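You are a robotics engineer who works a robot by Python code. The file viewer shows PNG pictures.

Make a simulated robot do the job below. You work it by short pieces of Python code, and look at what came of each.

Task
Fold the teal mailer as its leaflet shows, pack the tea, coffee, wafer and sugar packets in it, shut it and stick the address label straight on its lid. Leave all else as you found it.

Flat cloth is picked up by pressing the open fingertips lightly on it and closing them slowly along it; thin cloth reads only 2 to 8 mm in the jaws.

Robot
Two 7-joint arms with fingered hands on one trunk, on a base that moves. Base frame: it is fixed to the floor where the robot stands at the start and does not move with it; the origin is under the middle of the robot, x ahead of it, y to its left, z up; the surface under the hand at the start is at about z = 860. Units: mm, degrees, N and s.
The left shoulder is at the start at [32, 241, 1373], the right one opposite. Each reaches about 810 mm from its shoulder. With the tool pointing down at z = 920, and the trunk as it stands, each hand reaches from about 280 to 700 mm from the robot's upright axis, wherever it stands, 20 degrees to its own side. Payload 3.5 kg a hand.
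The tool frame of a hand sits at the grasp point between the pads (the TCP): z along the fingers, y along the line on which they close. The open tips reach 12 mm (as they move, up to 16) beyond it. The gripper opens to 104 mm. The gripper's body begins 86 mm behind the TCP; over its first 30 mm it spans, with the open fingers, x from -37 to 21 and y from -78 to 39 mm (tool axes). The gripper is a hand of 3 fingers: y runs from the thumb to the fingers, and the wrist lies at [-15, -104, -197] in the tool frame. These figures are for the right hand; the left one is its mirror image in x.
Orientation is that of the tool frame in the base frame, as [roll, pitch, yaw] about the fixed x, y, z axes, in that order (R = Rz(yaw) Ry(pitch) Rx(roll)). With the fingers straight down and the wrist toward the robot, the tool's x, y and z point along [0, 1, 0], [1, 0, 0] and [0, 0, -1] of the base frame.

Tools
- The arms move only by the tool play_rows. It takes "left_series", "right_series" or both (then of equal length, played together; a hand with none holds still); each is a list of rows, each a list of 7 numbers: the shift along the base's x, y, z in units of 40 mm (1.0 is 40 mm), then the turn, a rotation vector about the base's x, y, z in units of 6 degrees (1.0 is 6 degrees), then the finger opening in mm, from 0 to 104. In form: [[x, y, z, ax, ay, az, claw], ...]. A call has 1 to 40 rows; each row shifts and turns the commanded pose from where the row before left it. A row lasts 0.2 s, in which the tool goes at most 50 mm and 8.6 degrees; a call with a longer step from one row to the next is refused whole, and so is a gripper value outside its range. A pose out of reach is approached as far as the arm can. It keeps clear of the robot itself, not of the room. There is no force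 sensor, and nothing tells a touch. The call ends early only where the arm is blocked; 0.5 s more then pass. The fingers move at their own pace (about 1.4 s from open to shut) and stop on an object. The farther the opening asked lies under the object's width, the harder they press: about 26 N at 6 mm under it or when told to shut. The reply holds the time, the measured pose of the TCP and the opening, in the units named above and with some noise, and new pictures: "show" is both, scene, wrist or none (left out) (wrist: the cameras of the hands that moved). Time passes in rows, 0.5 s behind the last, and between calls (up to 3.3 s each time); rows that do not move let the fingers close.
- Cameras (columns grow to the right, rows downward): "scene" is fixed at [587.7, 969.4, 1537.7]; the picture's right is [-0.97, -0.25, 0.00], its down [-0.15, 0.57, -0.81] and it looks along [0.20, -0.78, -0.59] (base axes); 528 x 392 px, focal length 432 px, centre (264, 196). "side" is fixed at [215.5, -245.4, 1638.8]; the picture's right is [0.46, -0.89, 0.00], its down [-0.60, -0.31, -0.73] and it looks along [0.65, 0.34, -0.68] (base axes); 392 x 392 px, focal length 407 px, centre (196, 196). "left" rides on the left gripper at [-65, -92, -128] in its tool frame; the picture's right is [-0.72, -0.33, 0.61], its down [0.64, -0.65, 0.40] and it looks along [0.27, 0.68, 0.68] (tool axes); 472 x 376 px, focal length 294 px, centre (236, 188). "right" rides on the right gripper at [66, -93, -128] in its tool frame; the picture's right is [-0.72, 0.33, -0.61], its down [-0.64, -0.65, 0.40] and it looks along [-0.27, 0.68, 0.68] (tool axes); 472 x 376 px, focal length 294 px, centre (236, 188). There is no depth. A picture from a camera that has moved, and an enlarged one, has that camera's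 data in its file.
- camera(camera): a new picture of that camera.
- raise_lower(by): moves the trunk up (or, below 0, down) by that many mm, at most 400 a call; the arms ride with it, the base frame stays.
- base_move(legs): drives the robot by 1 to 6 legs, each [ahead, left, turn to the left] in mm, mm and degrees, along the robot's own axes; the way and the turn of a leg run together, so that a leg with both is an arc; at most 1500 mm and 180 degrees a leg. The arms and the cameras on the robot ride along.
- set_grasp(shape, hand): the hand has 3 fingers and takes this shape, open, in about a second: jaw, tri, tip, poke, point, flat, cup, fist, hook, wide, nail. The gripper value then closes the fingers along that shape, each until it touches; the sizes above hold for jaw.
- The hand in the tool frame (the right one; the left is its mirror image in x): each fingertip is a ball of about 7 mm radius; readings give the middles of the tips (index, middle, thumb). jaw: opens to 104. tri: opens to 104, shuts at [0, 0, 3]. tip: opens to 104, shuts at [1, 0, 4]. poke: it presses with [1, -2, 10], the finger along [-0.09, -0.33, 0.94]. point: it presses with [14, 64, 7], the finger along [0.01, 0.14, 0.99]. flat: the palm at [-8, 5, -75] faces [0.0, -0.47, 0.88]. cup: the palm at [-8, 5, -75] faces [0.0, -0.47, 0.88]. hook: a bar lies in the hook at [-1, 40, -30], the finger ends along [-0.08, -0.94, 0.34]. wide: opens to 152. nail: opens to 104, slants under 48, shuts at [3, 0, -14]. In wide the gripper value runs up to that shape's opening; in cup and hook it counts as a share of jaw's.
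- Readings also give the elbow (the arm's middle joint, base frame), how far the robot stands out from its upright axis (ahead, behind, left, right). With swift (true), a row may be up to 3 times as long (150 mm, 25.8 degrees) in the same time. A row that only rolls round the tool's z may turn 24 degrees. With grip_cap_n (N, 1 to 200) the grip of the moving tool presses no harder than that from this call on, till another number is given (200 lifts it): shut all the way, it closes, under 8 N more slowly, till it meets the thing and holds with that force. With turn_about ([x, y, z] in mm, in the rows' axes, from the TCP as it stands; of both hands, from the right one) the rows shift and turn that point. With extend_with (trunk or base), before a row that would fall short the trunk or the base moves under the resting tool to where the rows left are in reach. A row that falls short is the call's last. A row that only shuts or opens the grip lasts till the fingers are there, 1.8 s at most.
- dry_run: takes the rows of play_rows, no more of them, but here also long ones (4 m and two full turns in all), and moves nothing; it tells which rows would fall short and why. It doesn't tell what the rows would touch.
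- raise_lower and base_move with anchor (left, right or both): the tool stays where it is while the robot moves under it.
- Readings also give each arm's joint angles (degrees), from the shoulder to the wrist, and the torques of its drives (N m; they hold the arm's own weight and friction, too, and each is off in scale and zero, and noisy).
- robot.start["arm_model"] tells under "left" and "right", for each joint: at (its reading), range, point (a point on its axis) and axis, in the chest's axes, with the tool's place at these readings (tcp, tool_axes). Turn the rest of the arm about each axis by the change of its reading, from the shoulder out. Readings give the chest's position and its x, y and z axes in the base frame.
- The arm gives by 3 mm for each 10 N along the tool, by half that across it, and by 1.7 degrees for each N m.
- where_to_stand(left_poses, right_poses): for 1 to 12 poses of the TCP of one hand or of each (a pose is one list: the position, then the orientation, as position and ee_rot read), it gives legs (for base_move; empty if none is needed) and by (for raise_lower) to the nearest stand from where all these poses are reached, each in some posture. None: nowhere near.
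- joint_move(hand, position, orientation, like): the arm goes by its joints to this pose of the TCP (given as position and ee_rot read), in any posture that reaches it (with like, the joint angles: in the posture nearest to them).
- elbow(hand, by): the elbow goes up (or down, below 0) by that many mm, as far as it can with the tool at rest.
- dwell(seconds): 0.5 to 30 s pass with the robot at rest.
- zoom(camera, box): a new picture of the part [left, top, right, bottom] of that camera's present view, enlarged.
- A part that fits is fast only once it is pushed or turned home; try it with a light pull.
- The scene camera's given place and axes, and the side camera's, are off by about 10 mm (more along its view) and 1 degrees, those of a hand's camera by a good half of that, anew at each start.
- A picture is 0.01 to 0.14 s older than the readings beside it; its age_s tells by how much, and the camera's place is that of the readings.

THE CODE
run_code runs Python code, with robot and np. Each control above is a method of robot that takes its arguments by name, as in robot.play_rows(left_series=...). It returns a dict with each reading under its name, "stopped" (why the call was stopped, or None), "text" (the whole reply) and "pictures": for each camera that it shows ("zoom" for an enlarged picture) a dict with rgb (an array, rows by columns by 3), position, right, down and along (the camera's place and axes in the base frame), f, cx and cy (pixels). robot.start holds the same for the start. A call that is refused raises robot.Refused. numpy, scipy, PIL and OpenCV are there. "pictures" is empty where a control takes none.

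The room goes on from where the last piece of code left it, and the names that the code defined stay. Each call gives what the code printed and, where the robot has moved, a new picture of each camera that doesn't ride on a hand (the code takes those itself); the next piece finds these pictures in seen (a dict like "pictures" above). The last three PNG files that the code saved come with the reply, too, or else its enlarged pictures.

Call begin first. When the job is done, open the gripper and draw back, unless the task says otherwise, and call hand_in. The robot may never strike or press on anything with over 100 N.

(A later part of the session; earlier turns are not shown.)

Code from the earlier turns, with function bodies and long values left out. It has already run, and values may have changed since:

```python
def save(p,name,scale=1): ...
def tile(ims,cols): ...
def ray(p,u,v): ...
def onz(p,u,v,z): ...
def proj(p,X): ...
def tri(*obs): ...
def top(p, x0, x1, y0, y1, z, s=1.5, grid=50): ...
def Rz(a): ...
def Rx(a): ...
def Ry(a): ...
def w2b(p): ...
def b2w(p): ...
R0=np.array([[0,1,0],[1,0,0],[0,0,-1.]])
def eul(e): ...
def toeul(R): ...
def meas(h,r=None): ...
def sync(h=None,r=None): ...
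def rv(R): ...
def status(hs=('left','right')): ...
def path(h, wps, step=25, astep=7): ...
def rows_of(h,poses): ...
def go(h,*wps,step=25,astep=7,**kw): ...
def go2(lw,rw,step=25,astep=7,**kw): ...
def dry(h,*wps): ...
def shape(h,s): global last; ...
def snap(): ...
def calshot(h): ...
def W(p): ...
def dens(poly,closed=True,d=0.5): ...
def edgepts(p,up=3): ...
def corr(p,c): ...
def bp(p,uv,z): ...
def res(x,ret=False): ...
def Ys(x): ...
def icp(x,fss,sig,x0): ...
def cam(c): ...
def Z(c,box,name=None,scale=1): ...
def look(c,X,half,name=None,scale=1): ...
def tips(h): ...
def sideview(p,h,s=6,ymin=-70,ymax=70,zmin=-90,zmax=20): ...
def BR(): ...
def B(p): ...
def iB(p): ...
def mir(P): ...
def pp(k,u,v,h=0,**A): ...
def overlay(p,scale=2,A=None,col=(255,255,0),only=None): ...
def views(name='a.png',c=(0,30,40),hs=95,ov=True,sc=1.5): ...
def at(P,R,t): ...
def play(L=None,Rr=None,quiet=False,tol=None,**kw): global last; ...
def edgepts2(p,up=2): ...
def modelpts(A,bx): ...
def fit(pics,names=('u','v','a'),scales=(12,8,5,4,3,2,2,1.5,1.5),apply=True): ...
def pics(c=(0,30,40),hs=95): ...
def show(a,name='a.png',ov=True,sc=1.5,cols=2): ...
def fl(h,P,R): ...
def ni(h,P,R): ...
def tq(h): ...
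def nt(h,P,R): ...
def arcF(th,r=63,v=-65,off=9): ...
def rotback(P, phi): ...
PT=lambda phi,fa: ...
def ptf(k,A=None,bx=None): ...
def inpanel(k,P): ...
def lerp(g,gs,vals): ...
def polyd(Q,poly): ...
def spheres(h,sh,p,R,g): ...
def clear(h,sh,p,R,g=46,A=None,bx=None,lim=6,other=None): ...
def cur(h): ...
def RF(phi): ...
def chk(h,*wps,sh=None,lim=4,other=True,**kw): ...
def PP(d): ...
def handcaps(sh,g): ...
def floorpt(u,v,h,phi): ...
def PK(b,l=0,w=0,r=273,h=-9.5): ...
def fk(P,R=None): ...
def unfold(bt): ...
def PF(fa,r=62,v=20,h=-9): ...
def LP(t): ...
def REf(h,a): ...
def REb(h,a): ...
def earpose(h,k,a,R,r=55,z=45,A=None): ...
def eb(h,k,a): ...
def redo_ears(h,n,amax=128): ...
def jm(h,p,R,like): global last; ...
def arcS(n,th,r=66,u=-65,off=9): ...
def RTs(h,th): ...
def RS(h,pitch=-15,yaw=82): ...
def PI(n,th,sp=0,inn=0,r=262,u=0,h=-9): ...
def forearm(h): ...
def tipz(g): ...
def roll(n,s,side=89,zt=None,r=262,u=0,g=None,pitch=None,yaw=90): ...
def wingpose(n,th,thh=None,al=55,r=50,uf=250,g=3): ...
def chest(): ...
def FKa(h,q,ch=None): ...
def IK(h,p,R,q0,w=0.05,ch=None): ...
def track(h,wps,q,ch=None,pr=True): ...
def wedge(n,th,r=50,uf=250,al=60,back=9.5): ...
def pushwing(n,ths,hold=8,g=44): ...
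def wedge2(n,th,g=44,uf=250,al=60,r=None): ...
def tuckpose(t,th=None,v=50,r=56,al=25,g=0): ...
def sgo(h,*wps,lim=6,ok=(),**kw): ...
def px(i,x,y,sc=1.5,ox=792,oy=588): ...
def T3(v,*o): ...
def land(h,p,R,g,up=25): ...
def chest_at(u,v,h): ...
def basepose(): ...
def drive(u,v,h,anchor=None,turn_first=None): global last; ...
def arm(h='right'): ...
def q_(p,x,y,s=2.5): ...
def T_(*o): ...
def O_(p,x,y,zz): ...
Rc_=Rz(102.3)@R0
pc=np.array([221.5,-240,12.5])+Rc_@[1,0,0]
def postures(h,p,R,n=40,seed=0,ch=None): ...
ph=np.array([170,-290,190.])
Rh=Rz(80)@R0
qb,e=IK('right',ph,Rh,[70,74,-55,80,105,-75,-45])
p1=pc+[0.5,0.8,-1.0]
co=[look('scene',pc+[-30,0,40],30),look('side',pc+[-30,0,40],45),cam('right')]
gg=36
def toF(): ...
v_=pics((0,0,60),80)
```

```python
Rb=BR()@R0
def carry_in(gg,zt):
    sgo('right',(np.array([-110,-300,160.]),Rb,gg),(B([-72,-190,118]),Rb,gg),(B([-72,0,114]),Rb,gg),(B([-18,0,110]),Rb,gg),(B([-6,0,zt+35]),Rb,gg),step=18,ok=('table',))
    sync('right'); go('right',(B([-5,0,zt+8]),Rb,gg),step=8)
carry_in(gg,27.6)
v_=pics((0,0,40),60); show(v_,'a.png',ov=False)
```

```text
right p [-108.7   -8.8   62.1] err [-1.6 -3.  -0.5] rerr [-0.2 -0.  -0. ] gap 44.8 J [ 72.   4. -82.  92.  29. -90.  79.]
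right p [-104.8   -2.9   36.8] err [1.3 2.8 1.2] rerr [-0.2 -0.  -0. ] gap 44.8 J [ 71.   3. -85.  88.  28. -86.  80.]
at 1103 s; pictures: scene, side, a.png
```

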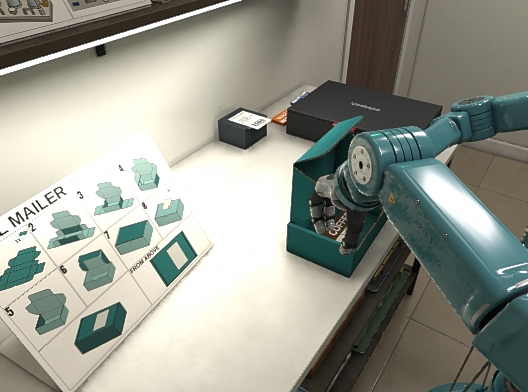

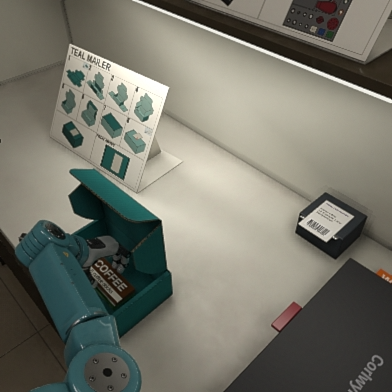

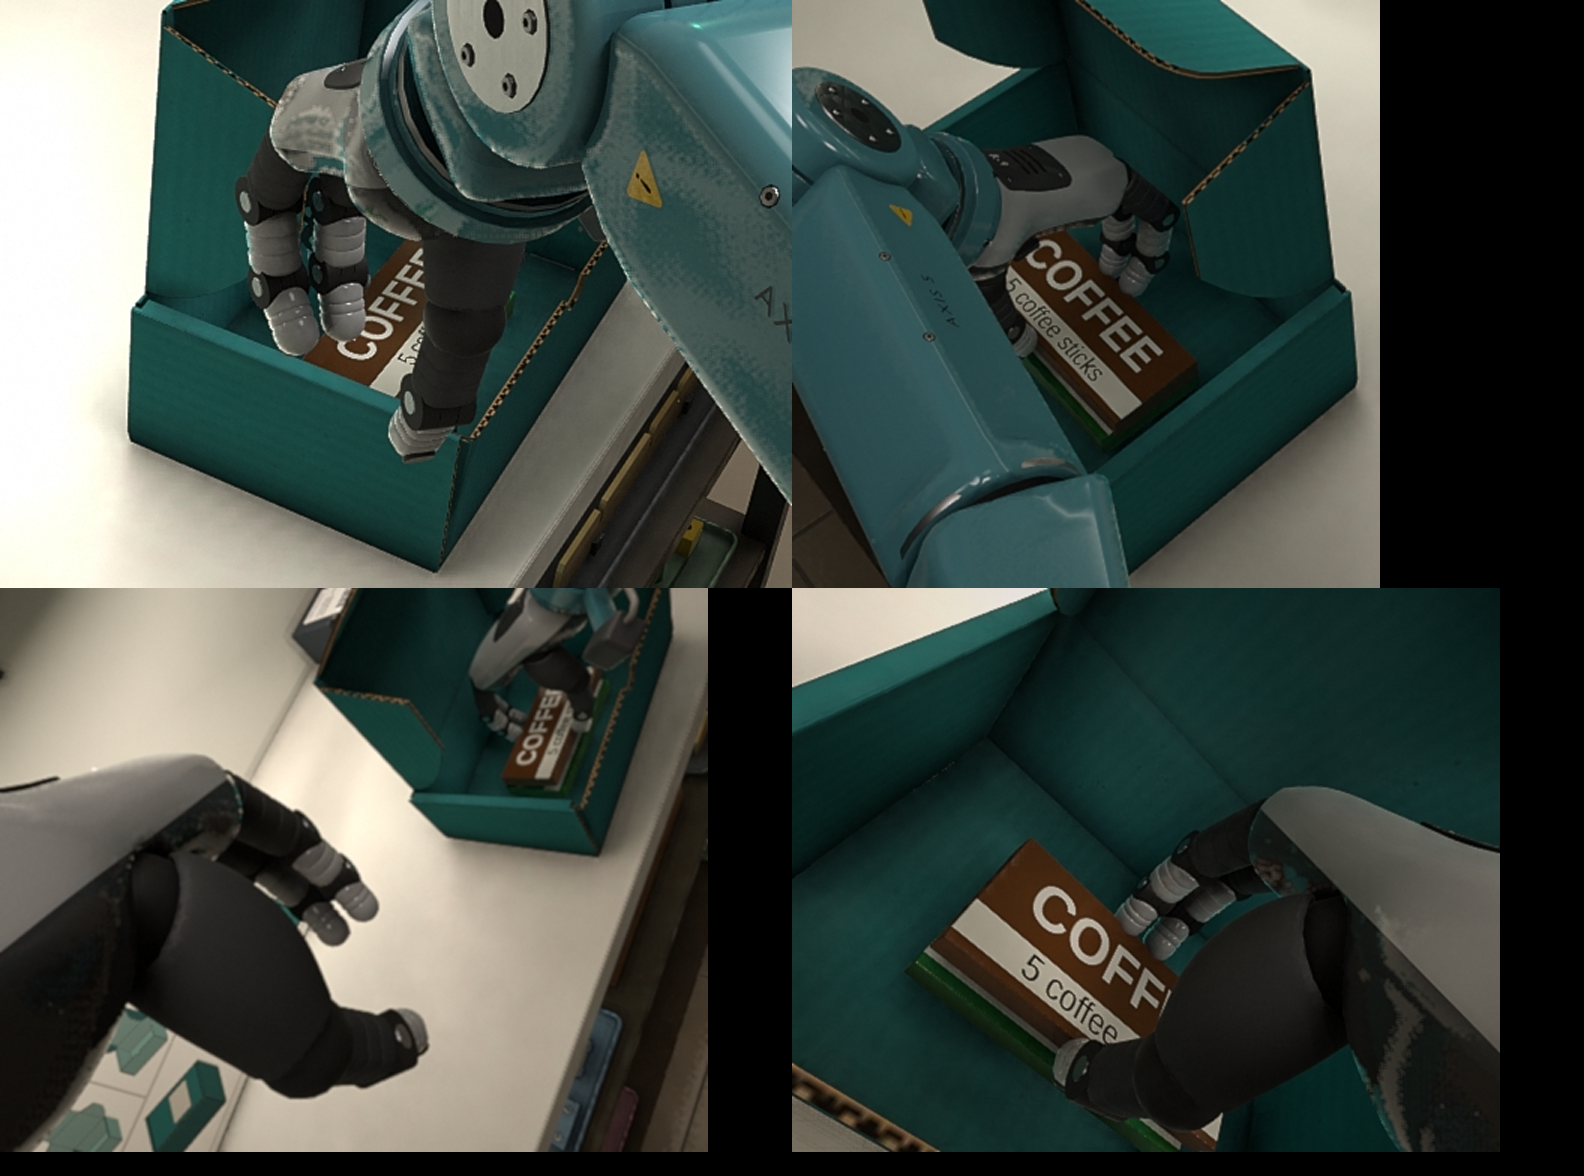

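```python
def set_out(gg,zt,go_):
    go('right',(B([-6,-1.5,zt]),Rb,gg,4),step=5)
    go('right',(B([-6,-1.5,zt]),Rb,go_,3),grip_cap_n=200)
    sgo('right',(B([-6,-1,zt+30]),Rb,go_),(B([-16,0,110]),Rb,go_-6),(B([-72,0,114]),Rb,50),(B([-72,-190,118]),Rb,50),(np.array([-110,-300,160.]),Rb,60),(np.array([-92,-560,169.]),Rz(0)@R0,70),ok=('table','floor'))
set_out(gg,27.0,64)
v_=pics((0,0,40),60); show(v_[:3],'a.png',ov=False)
def toS():
    drive(-597,-403,60); drive(-481,-430,60)
toS(); arm(); status(['right'])
```

```text
right p [-105.7   -4.4   32.1] err [1.3 3.  5.1] rerr [0.1 0.  0.1] gap 44.8 J [ 70.   3. -85.  88.  27. -85.  80.]
right p [-105.3   -4.6   27.3] err [1.7 2.7 0.3] rerr [0.1 0.2 0.1] gap 63.7 J [ 70.   3. -85.  88.  27. -84.  80.]
right p [ -91.2 -558.1  169.1] err [0.8 1.9 0.1] rerr [0.3 0.1 0.2] gap 69.7 J [ 74.  82. -65.  95.  79. -58.  14.]
base [-595.6 -396.7   59.3] stopped None L [-692.9  105.9  249.3] R [  82.6 -203.7  168.8]
base [-482.6 -432.5   60.3] stopped None L [-583.    70.9  250.4] R [ 195.  -230.2  169.3]
shoulder [-243. -501.  365.] elbow [  47. -588.  350.] wrist [ 158. -331.  366.]
right p [ 195.  -230.2  169.3] err [0. 0. 0.] rerr [0. 0. 0.] gap 69.7 J [ 74.  82. -65.  95.  79. -58.  14.]
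at 1119 s; pictures: scene, side, a.png
```

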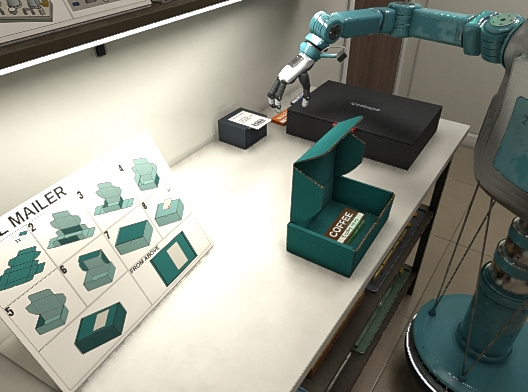

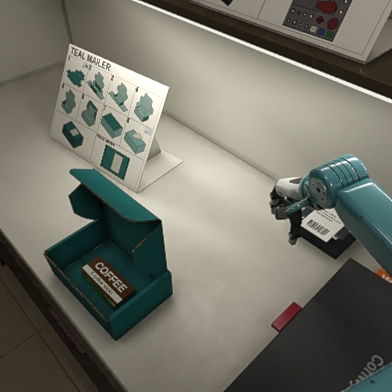

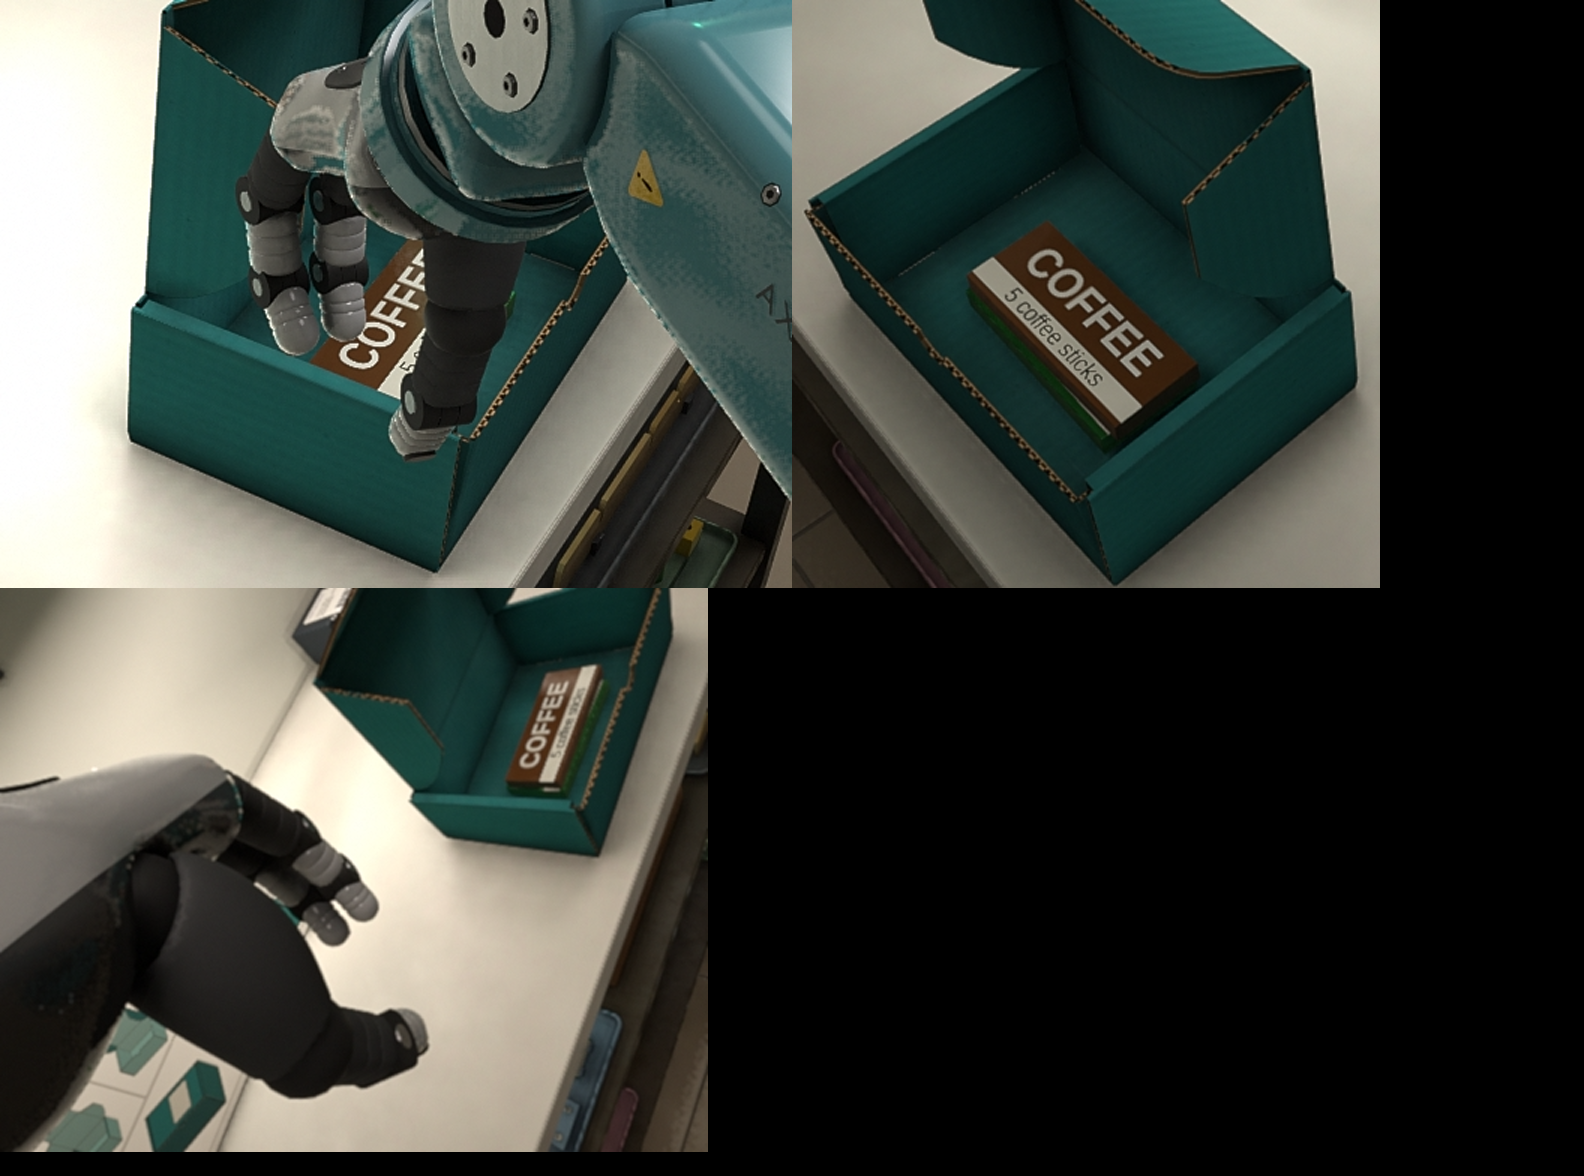

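```python
for o in (((1,1046,223),(2,506,782)),((1,968,272),(2,559,781)),((1,1115,429),(2,597,663)),((1,1197,366),(2,546,672))):
    X,e=T3(v_,*o); print(iB(X),round(e,1))
_clear0=clear
def caseclear(h,sh,p,R,g):
    X,r,N=spheres(h,sh,p,R,g); ub=282.5+(-349-X[:,1])*12/285
    d=np.linalg.norm(np.maximum(np.c_[np.maximum(-127-X[:,0],X[:,0]-ub),np.maximum(X[:,1]+349+np.clip(282-X[:,0],0,400)*0.042,-636-X[:,1]),X[:,2]-94.5],0),axis=1)-r
    w=455-(X[:,1]+300)*0.022-X[:,0]-r
    e=np.linalg.norm(np.maximum(np.c_[np.maximum(325-X[:,0],X[:,0]-436),np.maximum(X[:,1]+183,-303-X[:,1]),X[:,2]-77],0),axis=1)-r
    return {'case':(str(N[d.argmin()]),int(round(d.min()))),'wall':(str(N[w.argmin()]),int(round(w.min()))),'disp':(str(N[e.argmin()]),int(round(e.min())))}
Rw=Ry(1.5)@R0; pw=np.array([353,-446.5,13.5])
for zz in (13.5,40,70,100): print(zz,caseclear('right','jaw',np.r_[pw[:2],zz],Rw,74))
w=[(np.array([300,-400,170.]),Rz(20)@R0,74),(pw+[4,0,120],Rw,74)]
print(dry('right',*w,(pw,Rw,74)))
go('right',*w); arm(); sync('right')
c1=cam('right'); save(c1,'a.png',2.5)
```

```text
[17.4 62.  29.3] 0.9
[-33.1  61.7  32. ] 0.6
[-32.7 -68.8  32.3] 2.9
[ 17.5 -68.9  31.6] 2.0
13.5 {'case': ('thumb', 7), 'wall': ('index', 39), 'disp': ('cam', 103)}
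40 {'case': ('thumb', 7), 'wall': ('index', 39), 'disp': ('cam', 120)}
70 {'case': ('thumb', 7), 'wall': ('index', 39), 'disp': ('index', 129)}
100 {'case': ('thumbtip', 15), 'wall': ('index', 39), 'disp': ('indextip', 132)}
every row is in reach
right fingertips at the last pose, as now bent (base frame): [[905.0, -416.0, 868.0], [899.0, -432.0, 868.0], [824.0, -390.0, 871.0]]
right p [ 357.3 -446.8  134.2] err [ 0.3 -0.3  0.7] rerr [ 0.3 -0.1 -0.1] gap 74.2 J [ 66.  90. -66.  72.  65. -59.  51.]
shoulder [-242. -501.  365.] elbow [  33. -628.  362.] wrist [ 258. -464.  333.]
at 1122 s; pictures: scene, side, a.png
```

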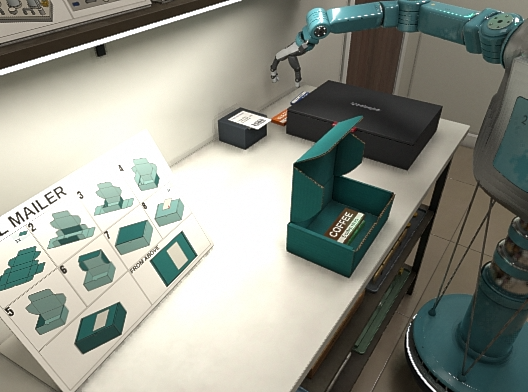

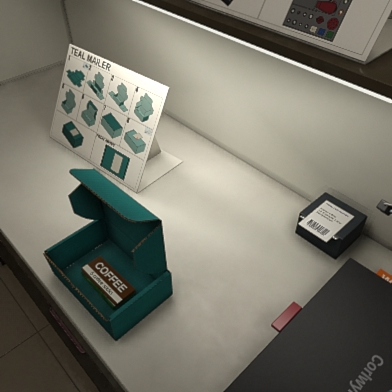

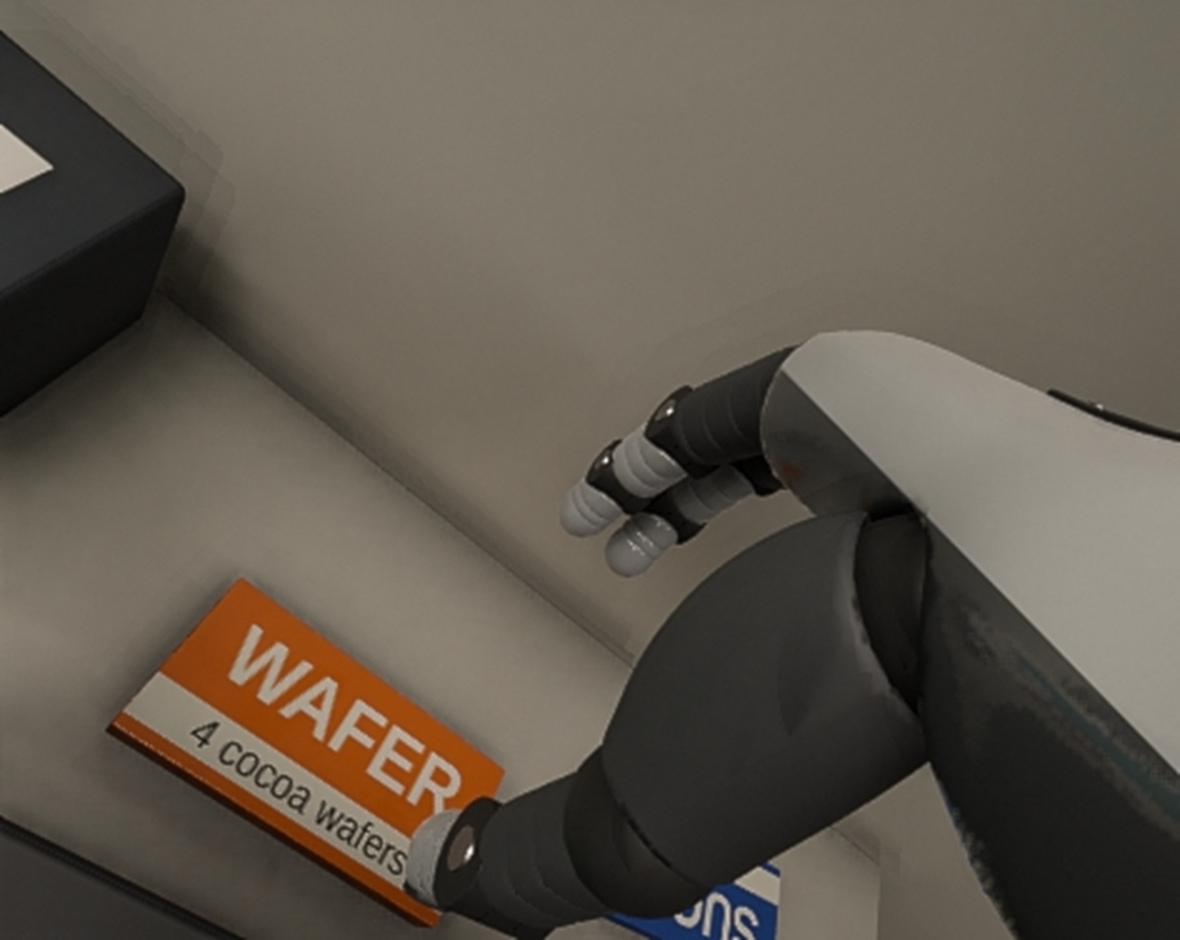

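```python
for n,x,y,zz in (('BL',241,577,14),('FL',112,722,14),('BR',505,770,14),('FLb',106,731,0),('FRb',432,927,0),('case',0,818,94),('case',250,940,94)): print(n,O_(c1,x,y,zz))
go('right',(pw+[2,0,55],Rw,74),step=12); arm()
go('right',(pw+[0,0,20],Rw,74),step=10); arm(); print(tips('right'))
c1=cam('right'); show([c1,look('scene',pw+[0,0,40],22)],'a.png',ov=False,sc=2)
```

```text
BL [ 376.9 -385.5   14. ]
FL [ 321.8 -385.4   14. ]
BR [ 377. -505.   14.]
FLb [ 321.7 -386.2    0. ]
FRb [ 323.9 -511.2    0. ]
case [ 285.2 -380.1   94. ]
case [ 287.8 -430.2   94. ]
right p [ 355.6 -447.9   67.1] err [ 0.6 -1.4 -1.4] rerr [-0.1  0.3 -0. ] gap 74.2 J [ 59.  87. -71.  69.  65. -49.  56.]
shoulder [-243. -499.  366.] elbow [  36. -614.  348.] wrist [ 256. -461.  268.]
right p [ 351.9 -447.4   32.9] err [-1.1 -0.9 -0.6] rerr [-0.2  0.2  0.1] gap 74.2 J [ 56.  85. -72.  67.  64. -44.  59.]
shoulder [-243. -499.  366.] elbow [  38. -607.  337.] wrist [ 254. -461.  234.]
[[ 395.1 -441.    27.4]
 [ 395.8 -458.6   27.1]
 [ 306.9 -447.8   31. ]]
at 1124 s; pictures: scene, side
```

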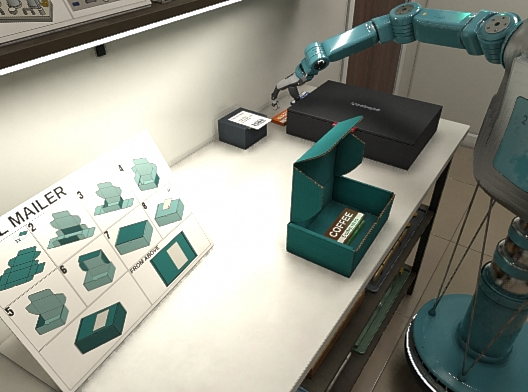

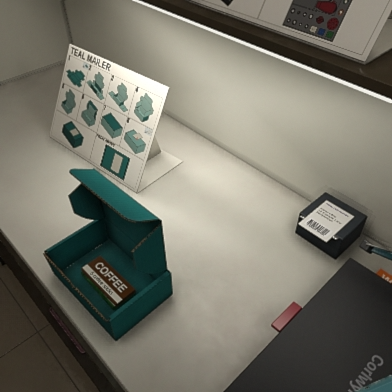

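```python
show([c1,look('scene',pw+[0,0,40],22)],'a.png',ov=False,sc=1.5)
```

```text
at 1124 s; pictures: a.png
```

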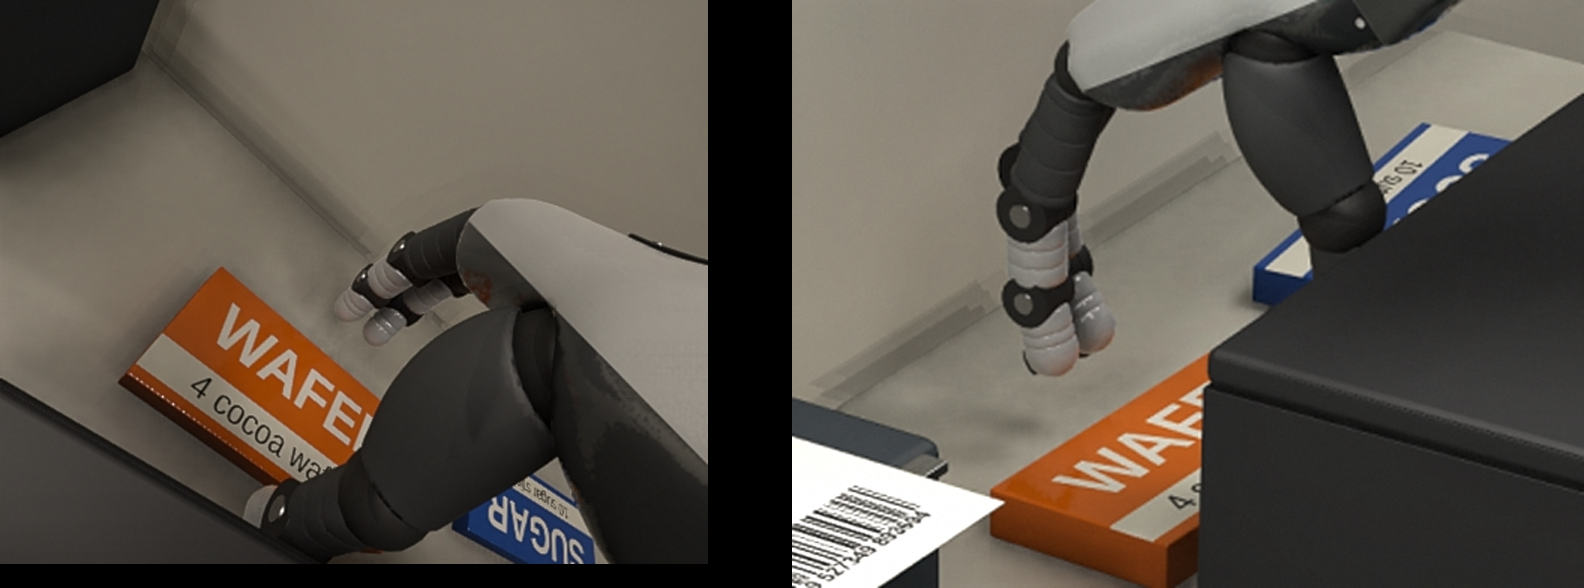

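```python
Rw=Ry(1.0)@R0; p1=np.array([354.5,-445.5,13.3])
go('right',(p1,Rw,74,4),step=6); print(tips('right'))
go('right',(p1,Rw,44,1),(p1,Rw,44,2),grip_cap_n=12); zg=meas('right')[0][2]; print(tips('right'))
ca=cam('right')
go('right',(p1+[2,0,15],Rw,44),(p1+[8,0,50],Rw,44),step=8)
cb=cam('right'); show([ca,cb,look('scene',pw+[0,0,50],22)],'a.png',ov=False)
```

```text
right p [ 353.9 -445.8   12.2] err [-0.6 -0.3 -1.1] rerr [-0.3 -0.   0. ] gap 73.9 J [ 54.  83. -73.  65.  62. -41.  62.]
[[ 397.1 -439.5    7.2]
 [ 397.7 -456.3    8.3]
 [ 308.9 -446.1    9.8]]
right p [ 354.2 -445.4   12.3] err [-0.3  0.1 -1. ] rerr [-0.2 -0.2  0. ] gap 49.8 J [ 54.  83. -73.  65.  61. -41.  62.]
[[ 386.  -439.3    7.7]
 [ 386.9 -456.2    8. ]
 [ 320.1 -445.6   10.2]]
right p [ 360.5 -447.5   61.6] err [-2.  -2.  -1.7] rerr [-0.2  0.1 -0. ] gap 49.3 J [ 58.  86. -69.  67.  64. -48.  56.]
at 1129 s; pictures: scene, side, a.png
```

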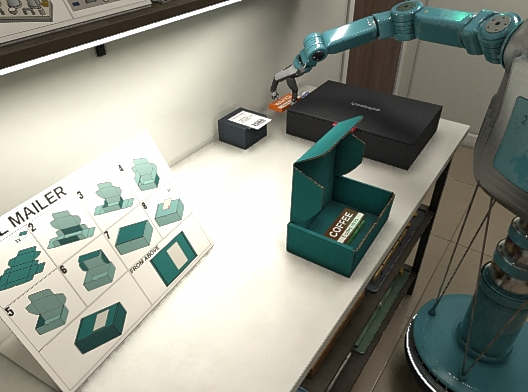

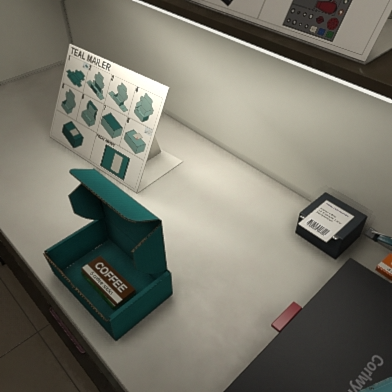

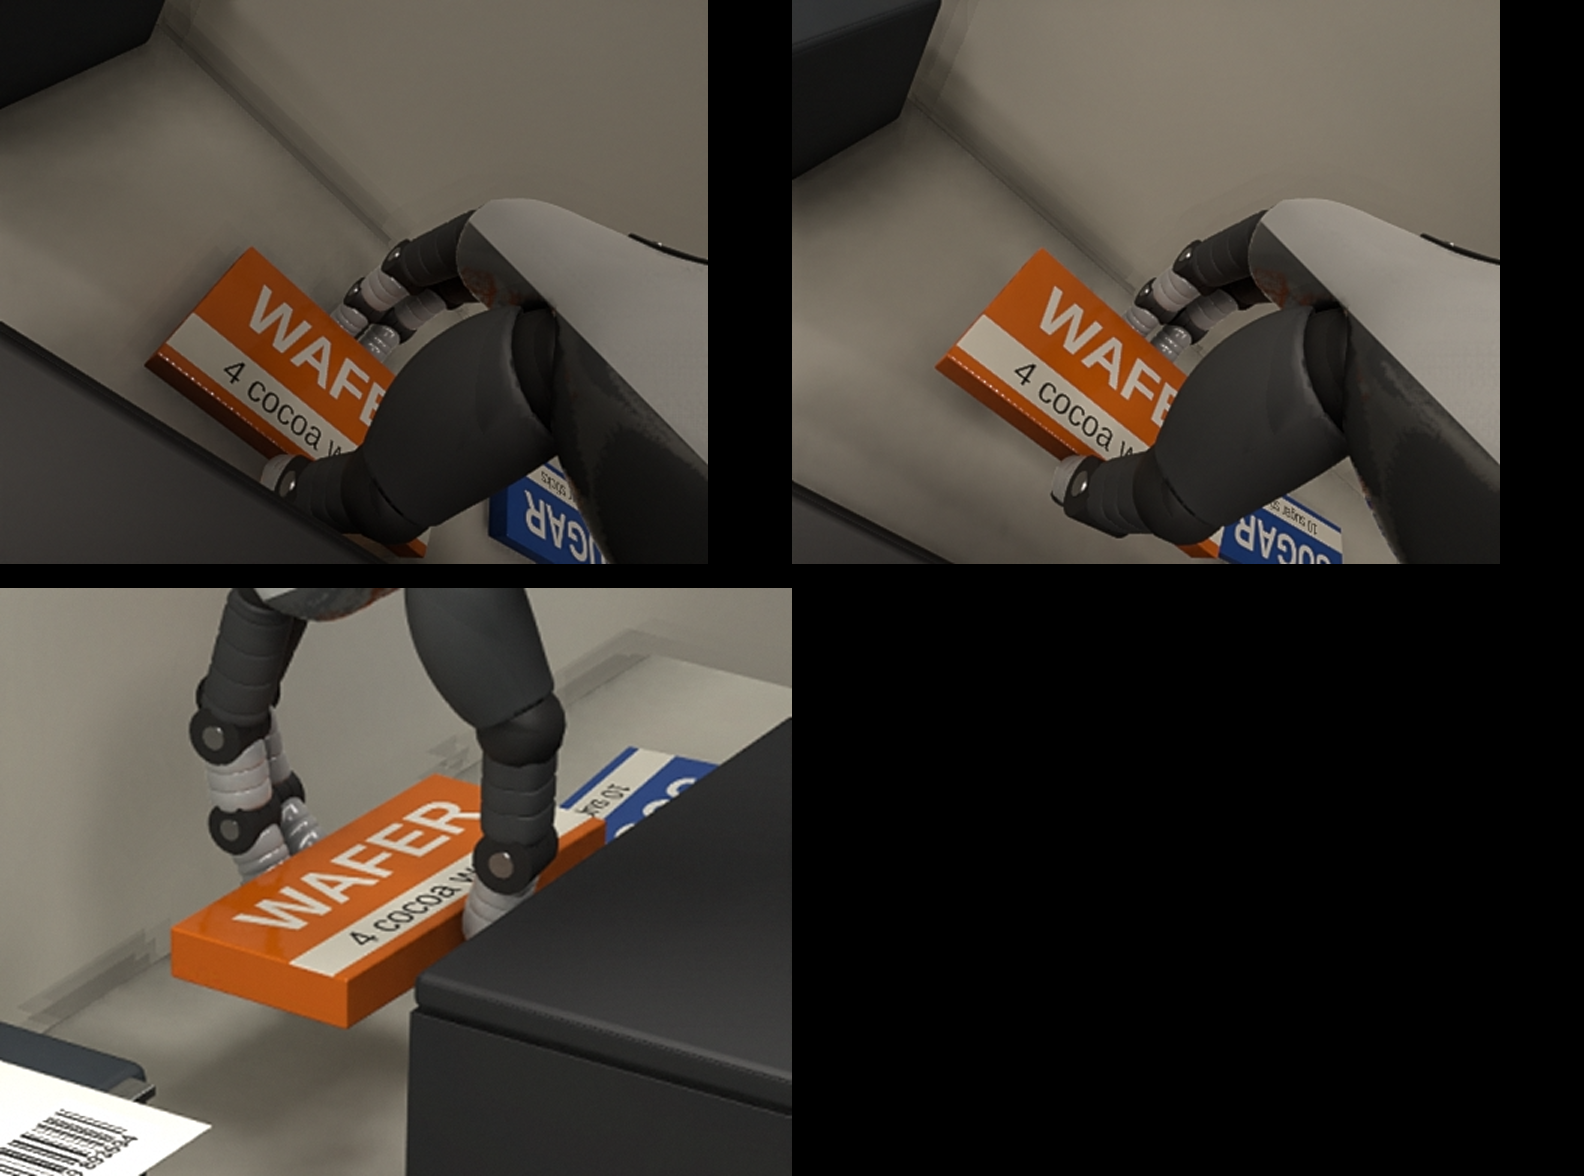

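```python
gg=40
sgo('right',(np.array([358,-446,160.]),Rw,gg),(np.array([280,-380,170.]),Rz(25)@R0,gg),(np.array([200,-235,170.]),Rz(65)@R0,gg),step=18); arm()
toF()
Rb=BR()@Ry(0.7)@R0
carry_in(gg,45)
v_=pics((0,0,40),60); show(v_,'a.png',ov=False)
```

```text
right p [ 197.8 -235.9  169. ] err [-2.2 -0.9 -1. ] rerr [ 0.2 -0.1  0.1] gap 49.1 J [ 72.  82. -63.  93.  83. -56.   6.]
shoulder [-243. -500.  367.] elbow [  46. -589.  352.] wrist [ 168. -337.  367.]
base [-594.3 -401.7   -1. ] stopped None L [-205.8  -70.5  250.2] R [ -98.1 -903.4  169.6]
base [-601.   -68.7    0.2] stopped None L [-218.2  268.9  249.4] R [ -89.9 -559.6  168.8]
right p [-105.1   -5.7   78.9] err [ 2.   0.1 -1.1] rerr [ 0.  -0.  -0.2] gap 48.8 J [ 74.   4. -82.  91.  32. -90.  79.]
right p [-107.9   -6.5   53.6] err [-1.8 -0.8  0.6] rerr [-0.   0.1  0.3] gap 48.8 J [ 71.   4. -83.  90.  30. -88.  79.]
at 1151 s; pictures: scene, side, a.png
```

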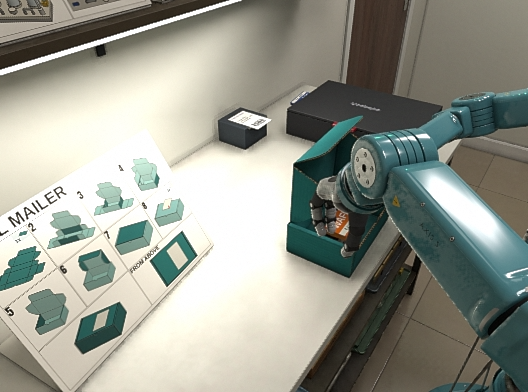

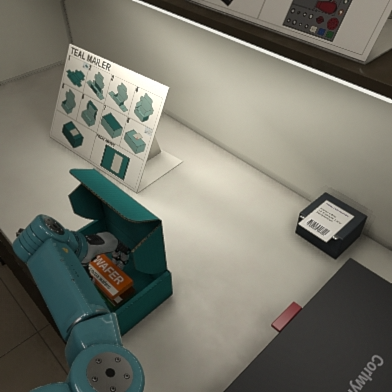

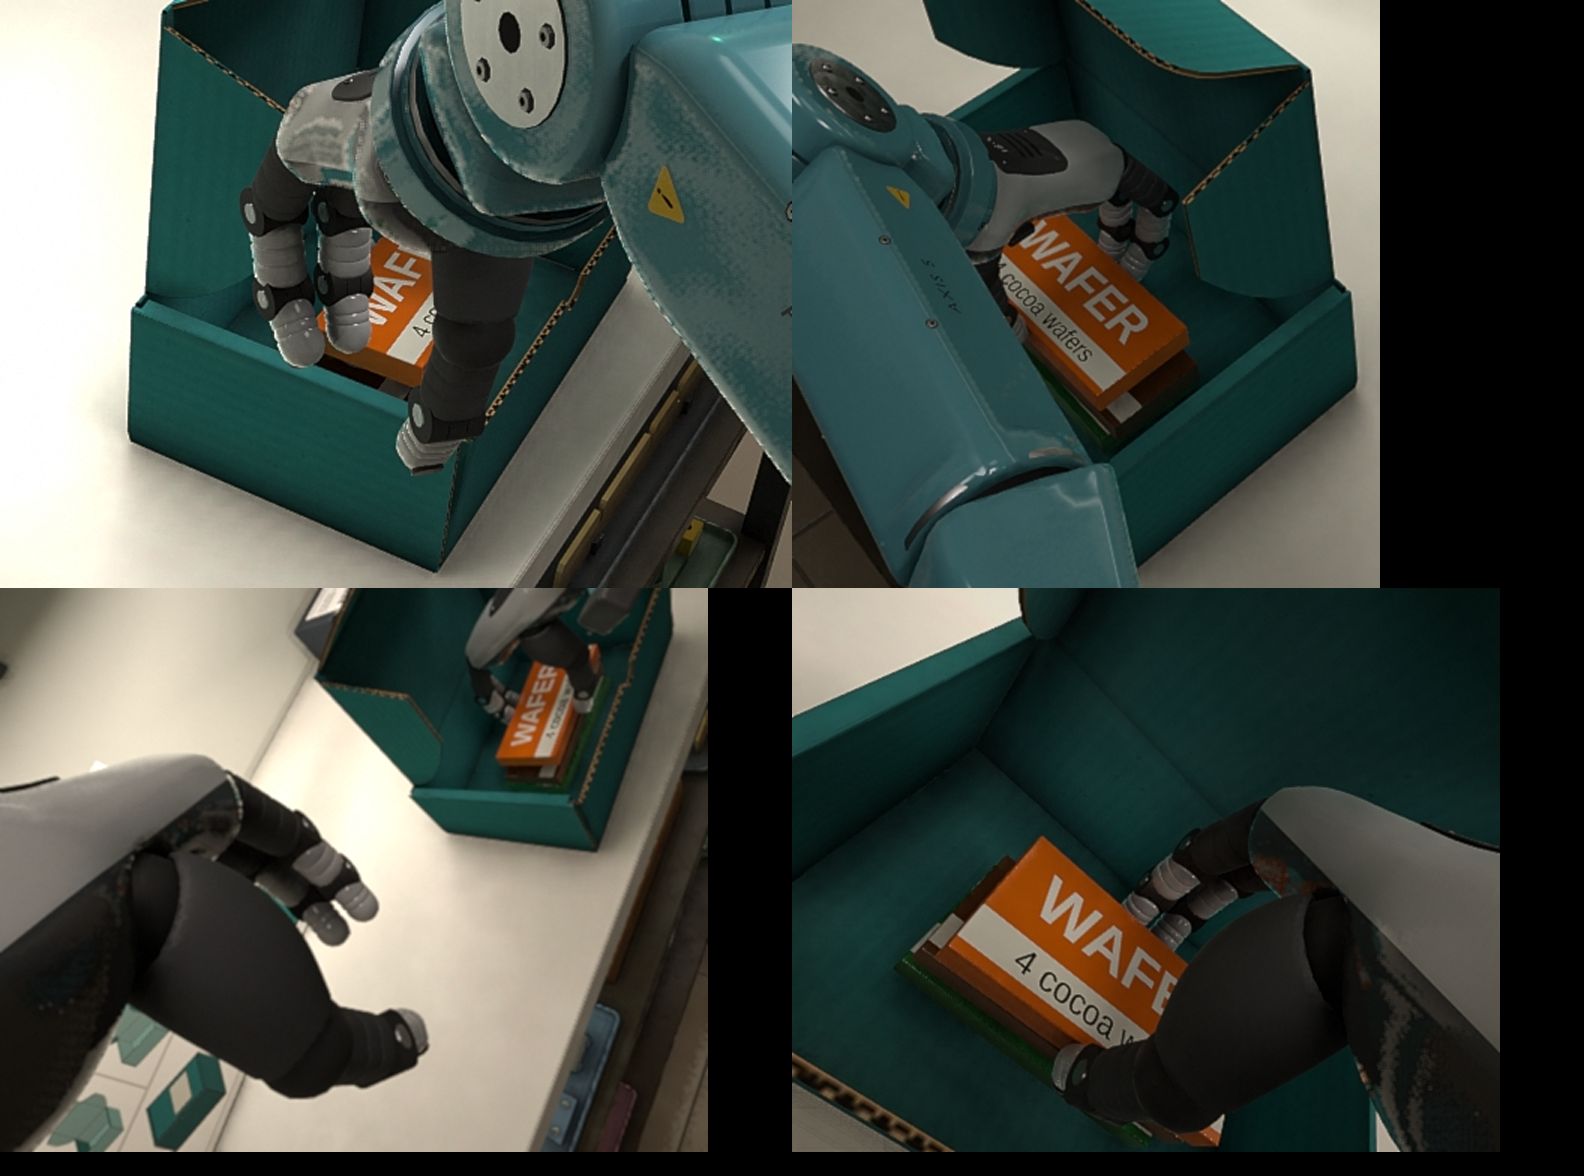

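```python
set_out(gg,44.0,66)
v_=pics((0,0,40),60); show(v_[:3],'b.png',ov=False)
drive(-597,-440,60); drive(-481,-480,60); arm()
Rs=Rz(8.2)@R0; ps=np.array([384.4,-607.7,12.5])+Rs@[1,0,0]
print(caseclear('right','jaw',ps,Rs,62))
w=[(np.array([290,-480,170.]),Rz(25)@R0,62),(ps+[-4,0,115],Rs,62)]
t=dry('right',*w,(ps,Rs,62)); print(t)
if t.startswith('every'):
    go('right',*w); arm(); sync('right')
    c1=cam('right'); save(c1,'a.png',2.5)
```

```text
right p [-109.4   -8.6   46.8] err [-2.4 -1.2  2.8] rerr [-0.   0.1  0.3] gap 48.8 J [ 71.   5. -84.  90.  29. -87.  79.]
right p [-109.5   -8.4   47. ] err [-2.5 -1.   3. ] rerr [-0.   0.1  0.3] gap 65.8 J [ 71.   5. -84.  90.  29. -87.  79.]
right p [ -96.  -559.1  170.3] err [-4.   0.9  1.3] rerr [-0.2 -0.1  0.2] gap 68.3 J [ 73.  83. -65.  96.  79. -57.  14.]
base [-596.3 -442.2   60.3] stopped None L [-698.2   61.6  250.2] R [  80.5 -248.3  172.5]
base [-480.9 -476.9   60.6] stopped None L [-585.    23.6  250.6] R [ 195.4 -284.8  171.2]
shoulder [-242. -546.  368.] elbow [  46. -640.  356.] wrist [ 157. -384.  368.]
{'case': ('cam', 30), 'wall': ('middle', 13), 'disp': ('cam', 242)}
every row is in reach
right fingertips at the last pose, as now bent (base frame): [[876.0, -570.0, 868.0], [872.0, -586.0, 868.0], [793.0, -556.0, 869.0]]
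right p [ 378.1 -605.8  128.3] err [-2.1  0.9  0.8] rerr [ 0.  -0.2 -0.2] gap 62.0 J [ 69.  98. -81.  60.  91. -41.  19.]
shoulder [-243. -547.  372.] elbow [  13. -707.  384.] wrist [ 278. -637.  325.]
at 1170 s; pictures: scene, side, b.png, a.png
```

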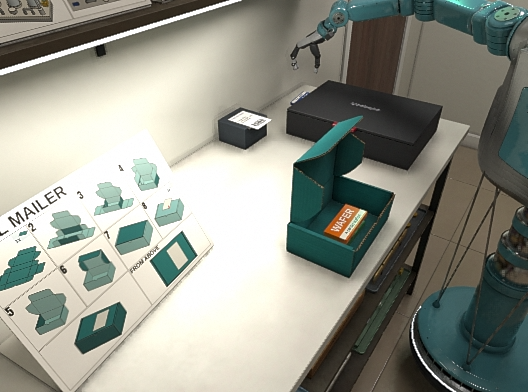

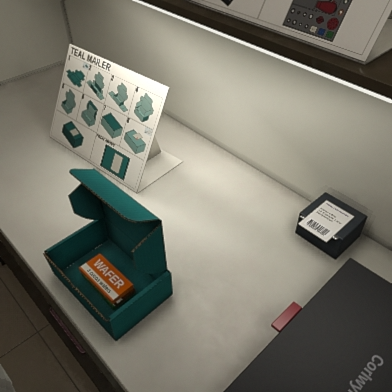

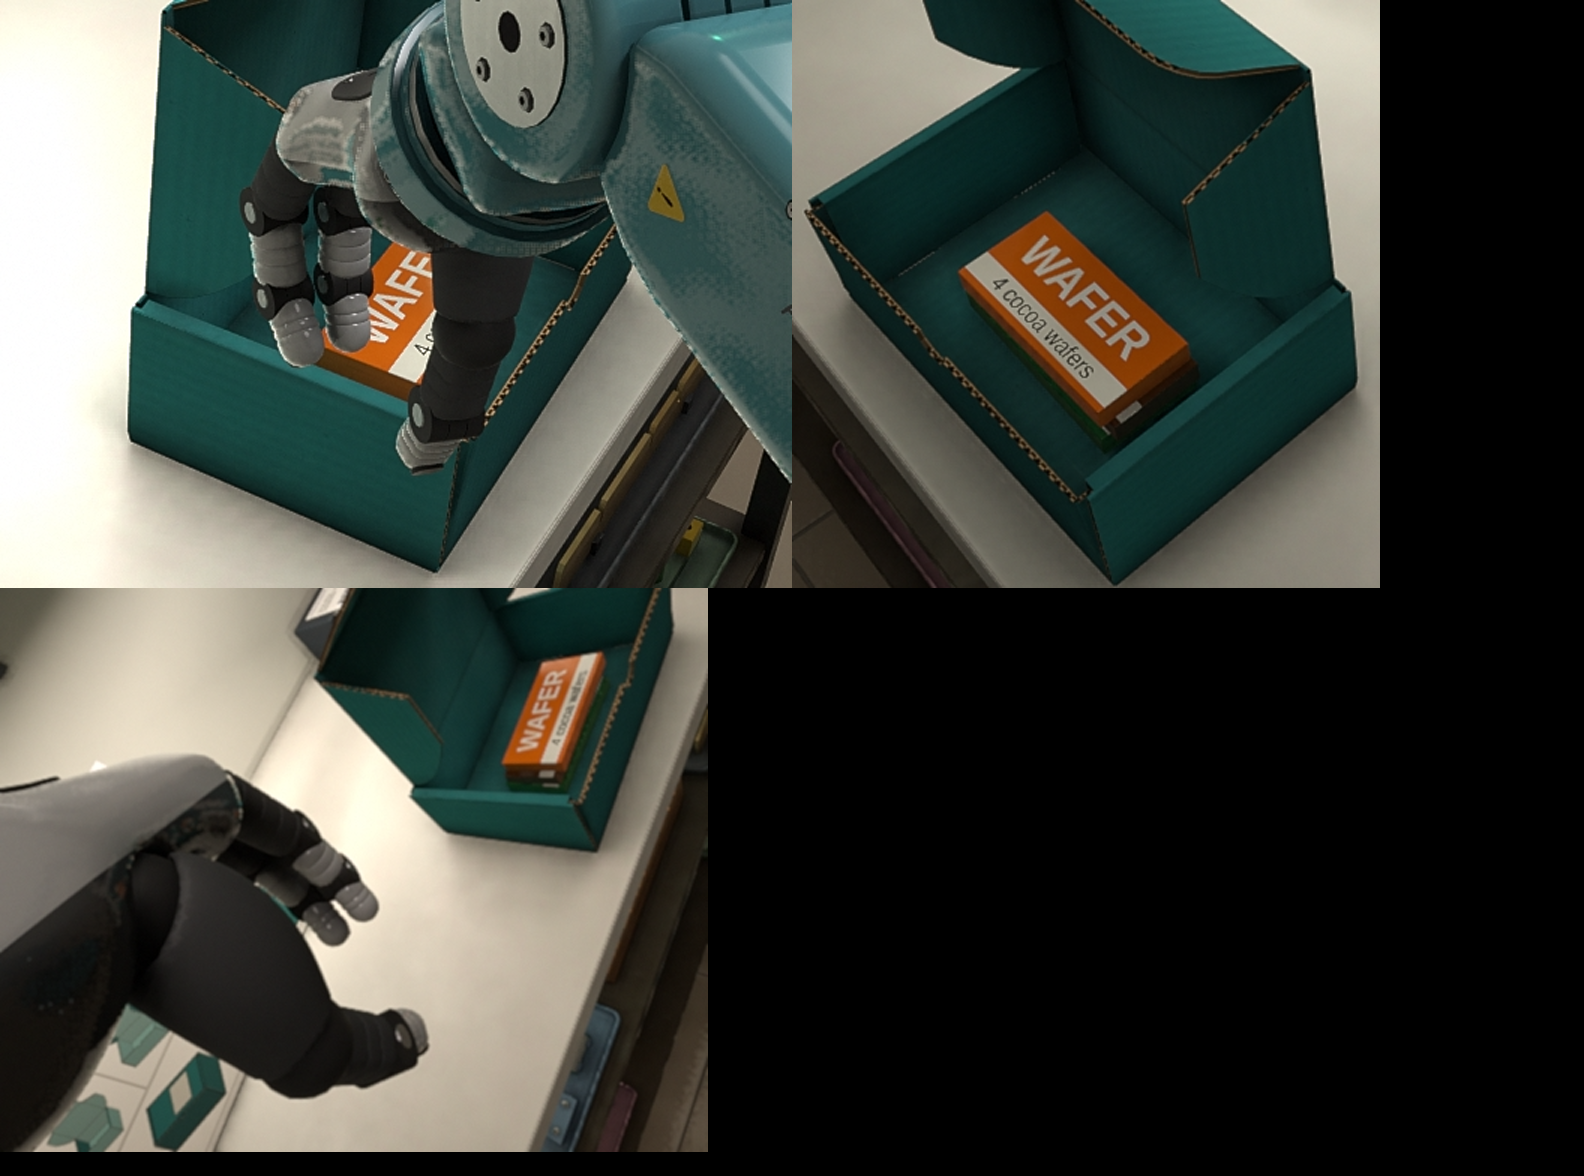

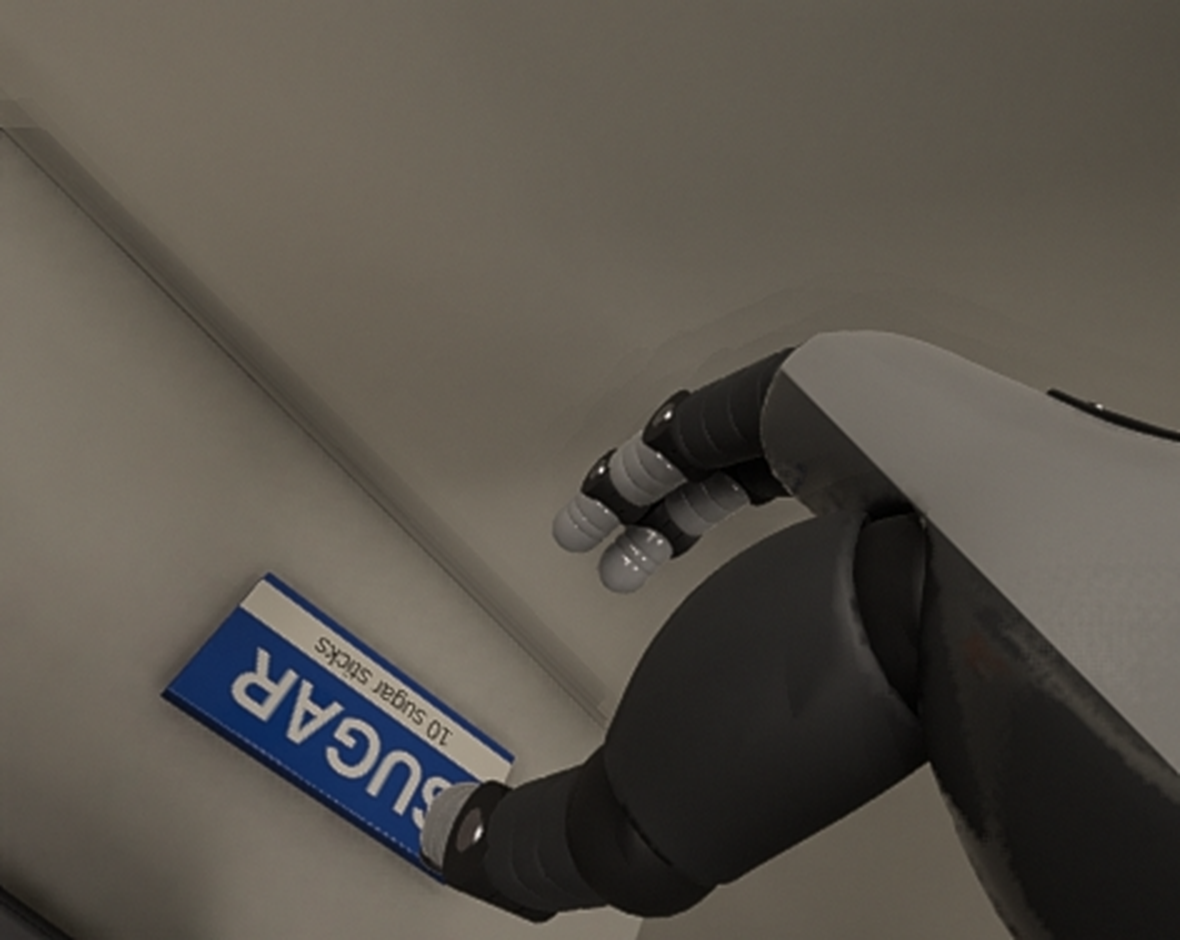

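```python
for n,x,y,zz in (('BL',269,573,14),('FL',166,688,14),('BR',517,760,14),('wall',10,135,0),('wall',605,725,0)): print(n,O_(c1,x,y,zz))
for o in (((1,1046,211),(2,502,763)),((1,958,268),(2,557,765)),((1,1104,410),(2,601,652)),((1,1188,343),(2,541,657))):
    X,e=T3(v_,*o); print(iB(X),round(e,1))
go('right',(ps+[-3,0,50],Rs,62),step=12); arm(); sync('right')
go('right',(ps+[-1.5,0,8],Rs,62),step=10); go('right',(ps+[-1.5,0,0],Rs,62,2)); arm(); print(tips('right'))
c1=cam('right'); show([c1,look('scene',ps+[0,0,40],22)],'a.png',ov=False,sc=1.5)
```

```text
BL [ 400.2 -550.    14. ]
FL [ 353.7 -555.4   14. ]
BR [ 415.3 -663.5   14. ]
wall [ 457.  -369.4    0. ]
wall [ 464.5 -697.9    0. ]
[16.  55.9 45.5] 0.4
[-37.6  58.2  44.9] 0.8
[-37.3 -65.2  44.7] 0.7
[ 15.9 -66.5  50. ] 1.4
right p [ 381.5 -607.2   59.3] err [ 0.2 -0.4 -3.2] rerr [ 0.  -0.1 -0.1] gap 62.0 J [ 64.  94. -88.  55. 100. -30.  17.]
shoulder [-241. -545.  361.] elbow [  26. -688.  357.] wrist [ 281. -637.  256.]
right p [ 382.3 -608.2   23. ] err [-0.4 -1.5  2.5] rerr [-0.2  0.2  0.2] gap 62.0 J [ 60.  89. -92.  49. 110. -25.  11.]
right p [ 384.6 -608.3   13.7] err [ 1.8 -1.6  1.2] rerr [-0.2  0.2  0.2] gap 62.0 J [ 59.  88. -92.  48. 112. -24.   9.]
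shoulder [-241. -545.  361.] elbow [  35. -666.  335.] wrist [ 284. -637.  211.]
[[ 420.6 -596.4    9.6]
 [ 423.5 -614.2    9.8]
 [ 345.7 -614.4   11.2]]
at 1174 s; pictures: scene, side, a.png
```

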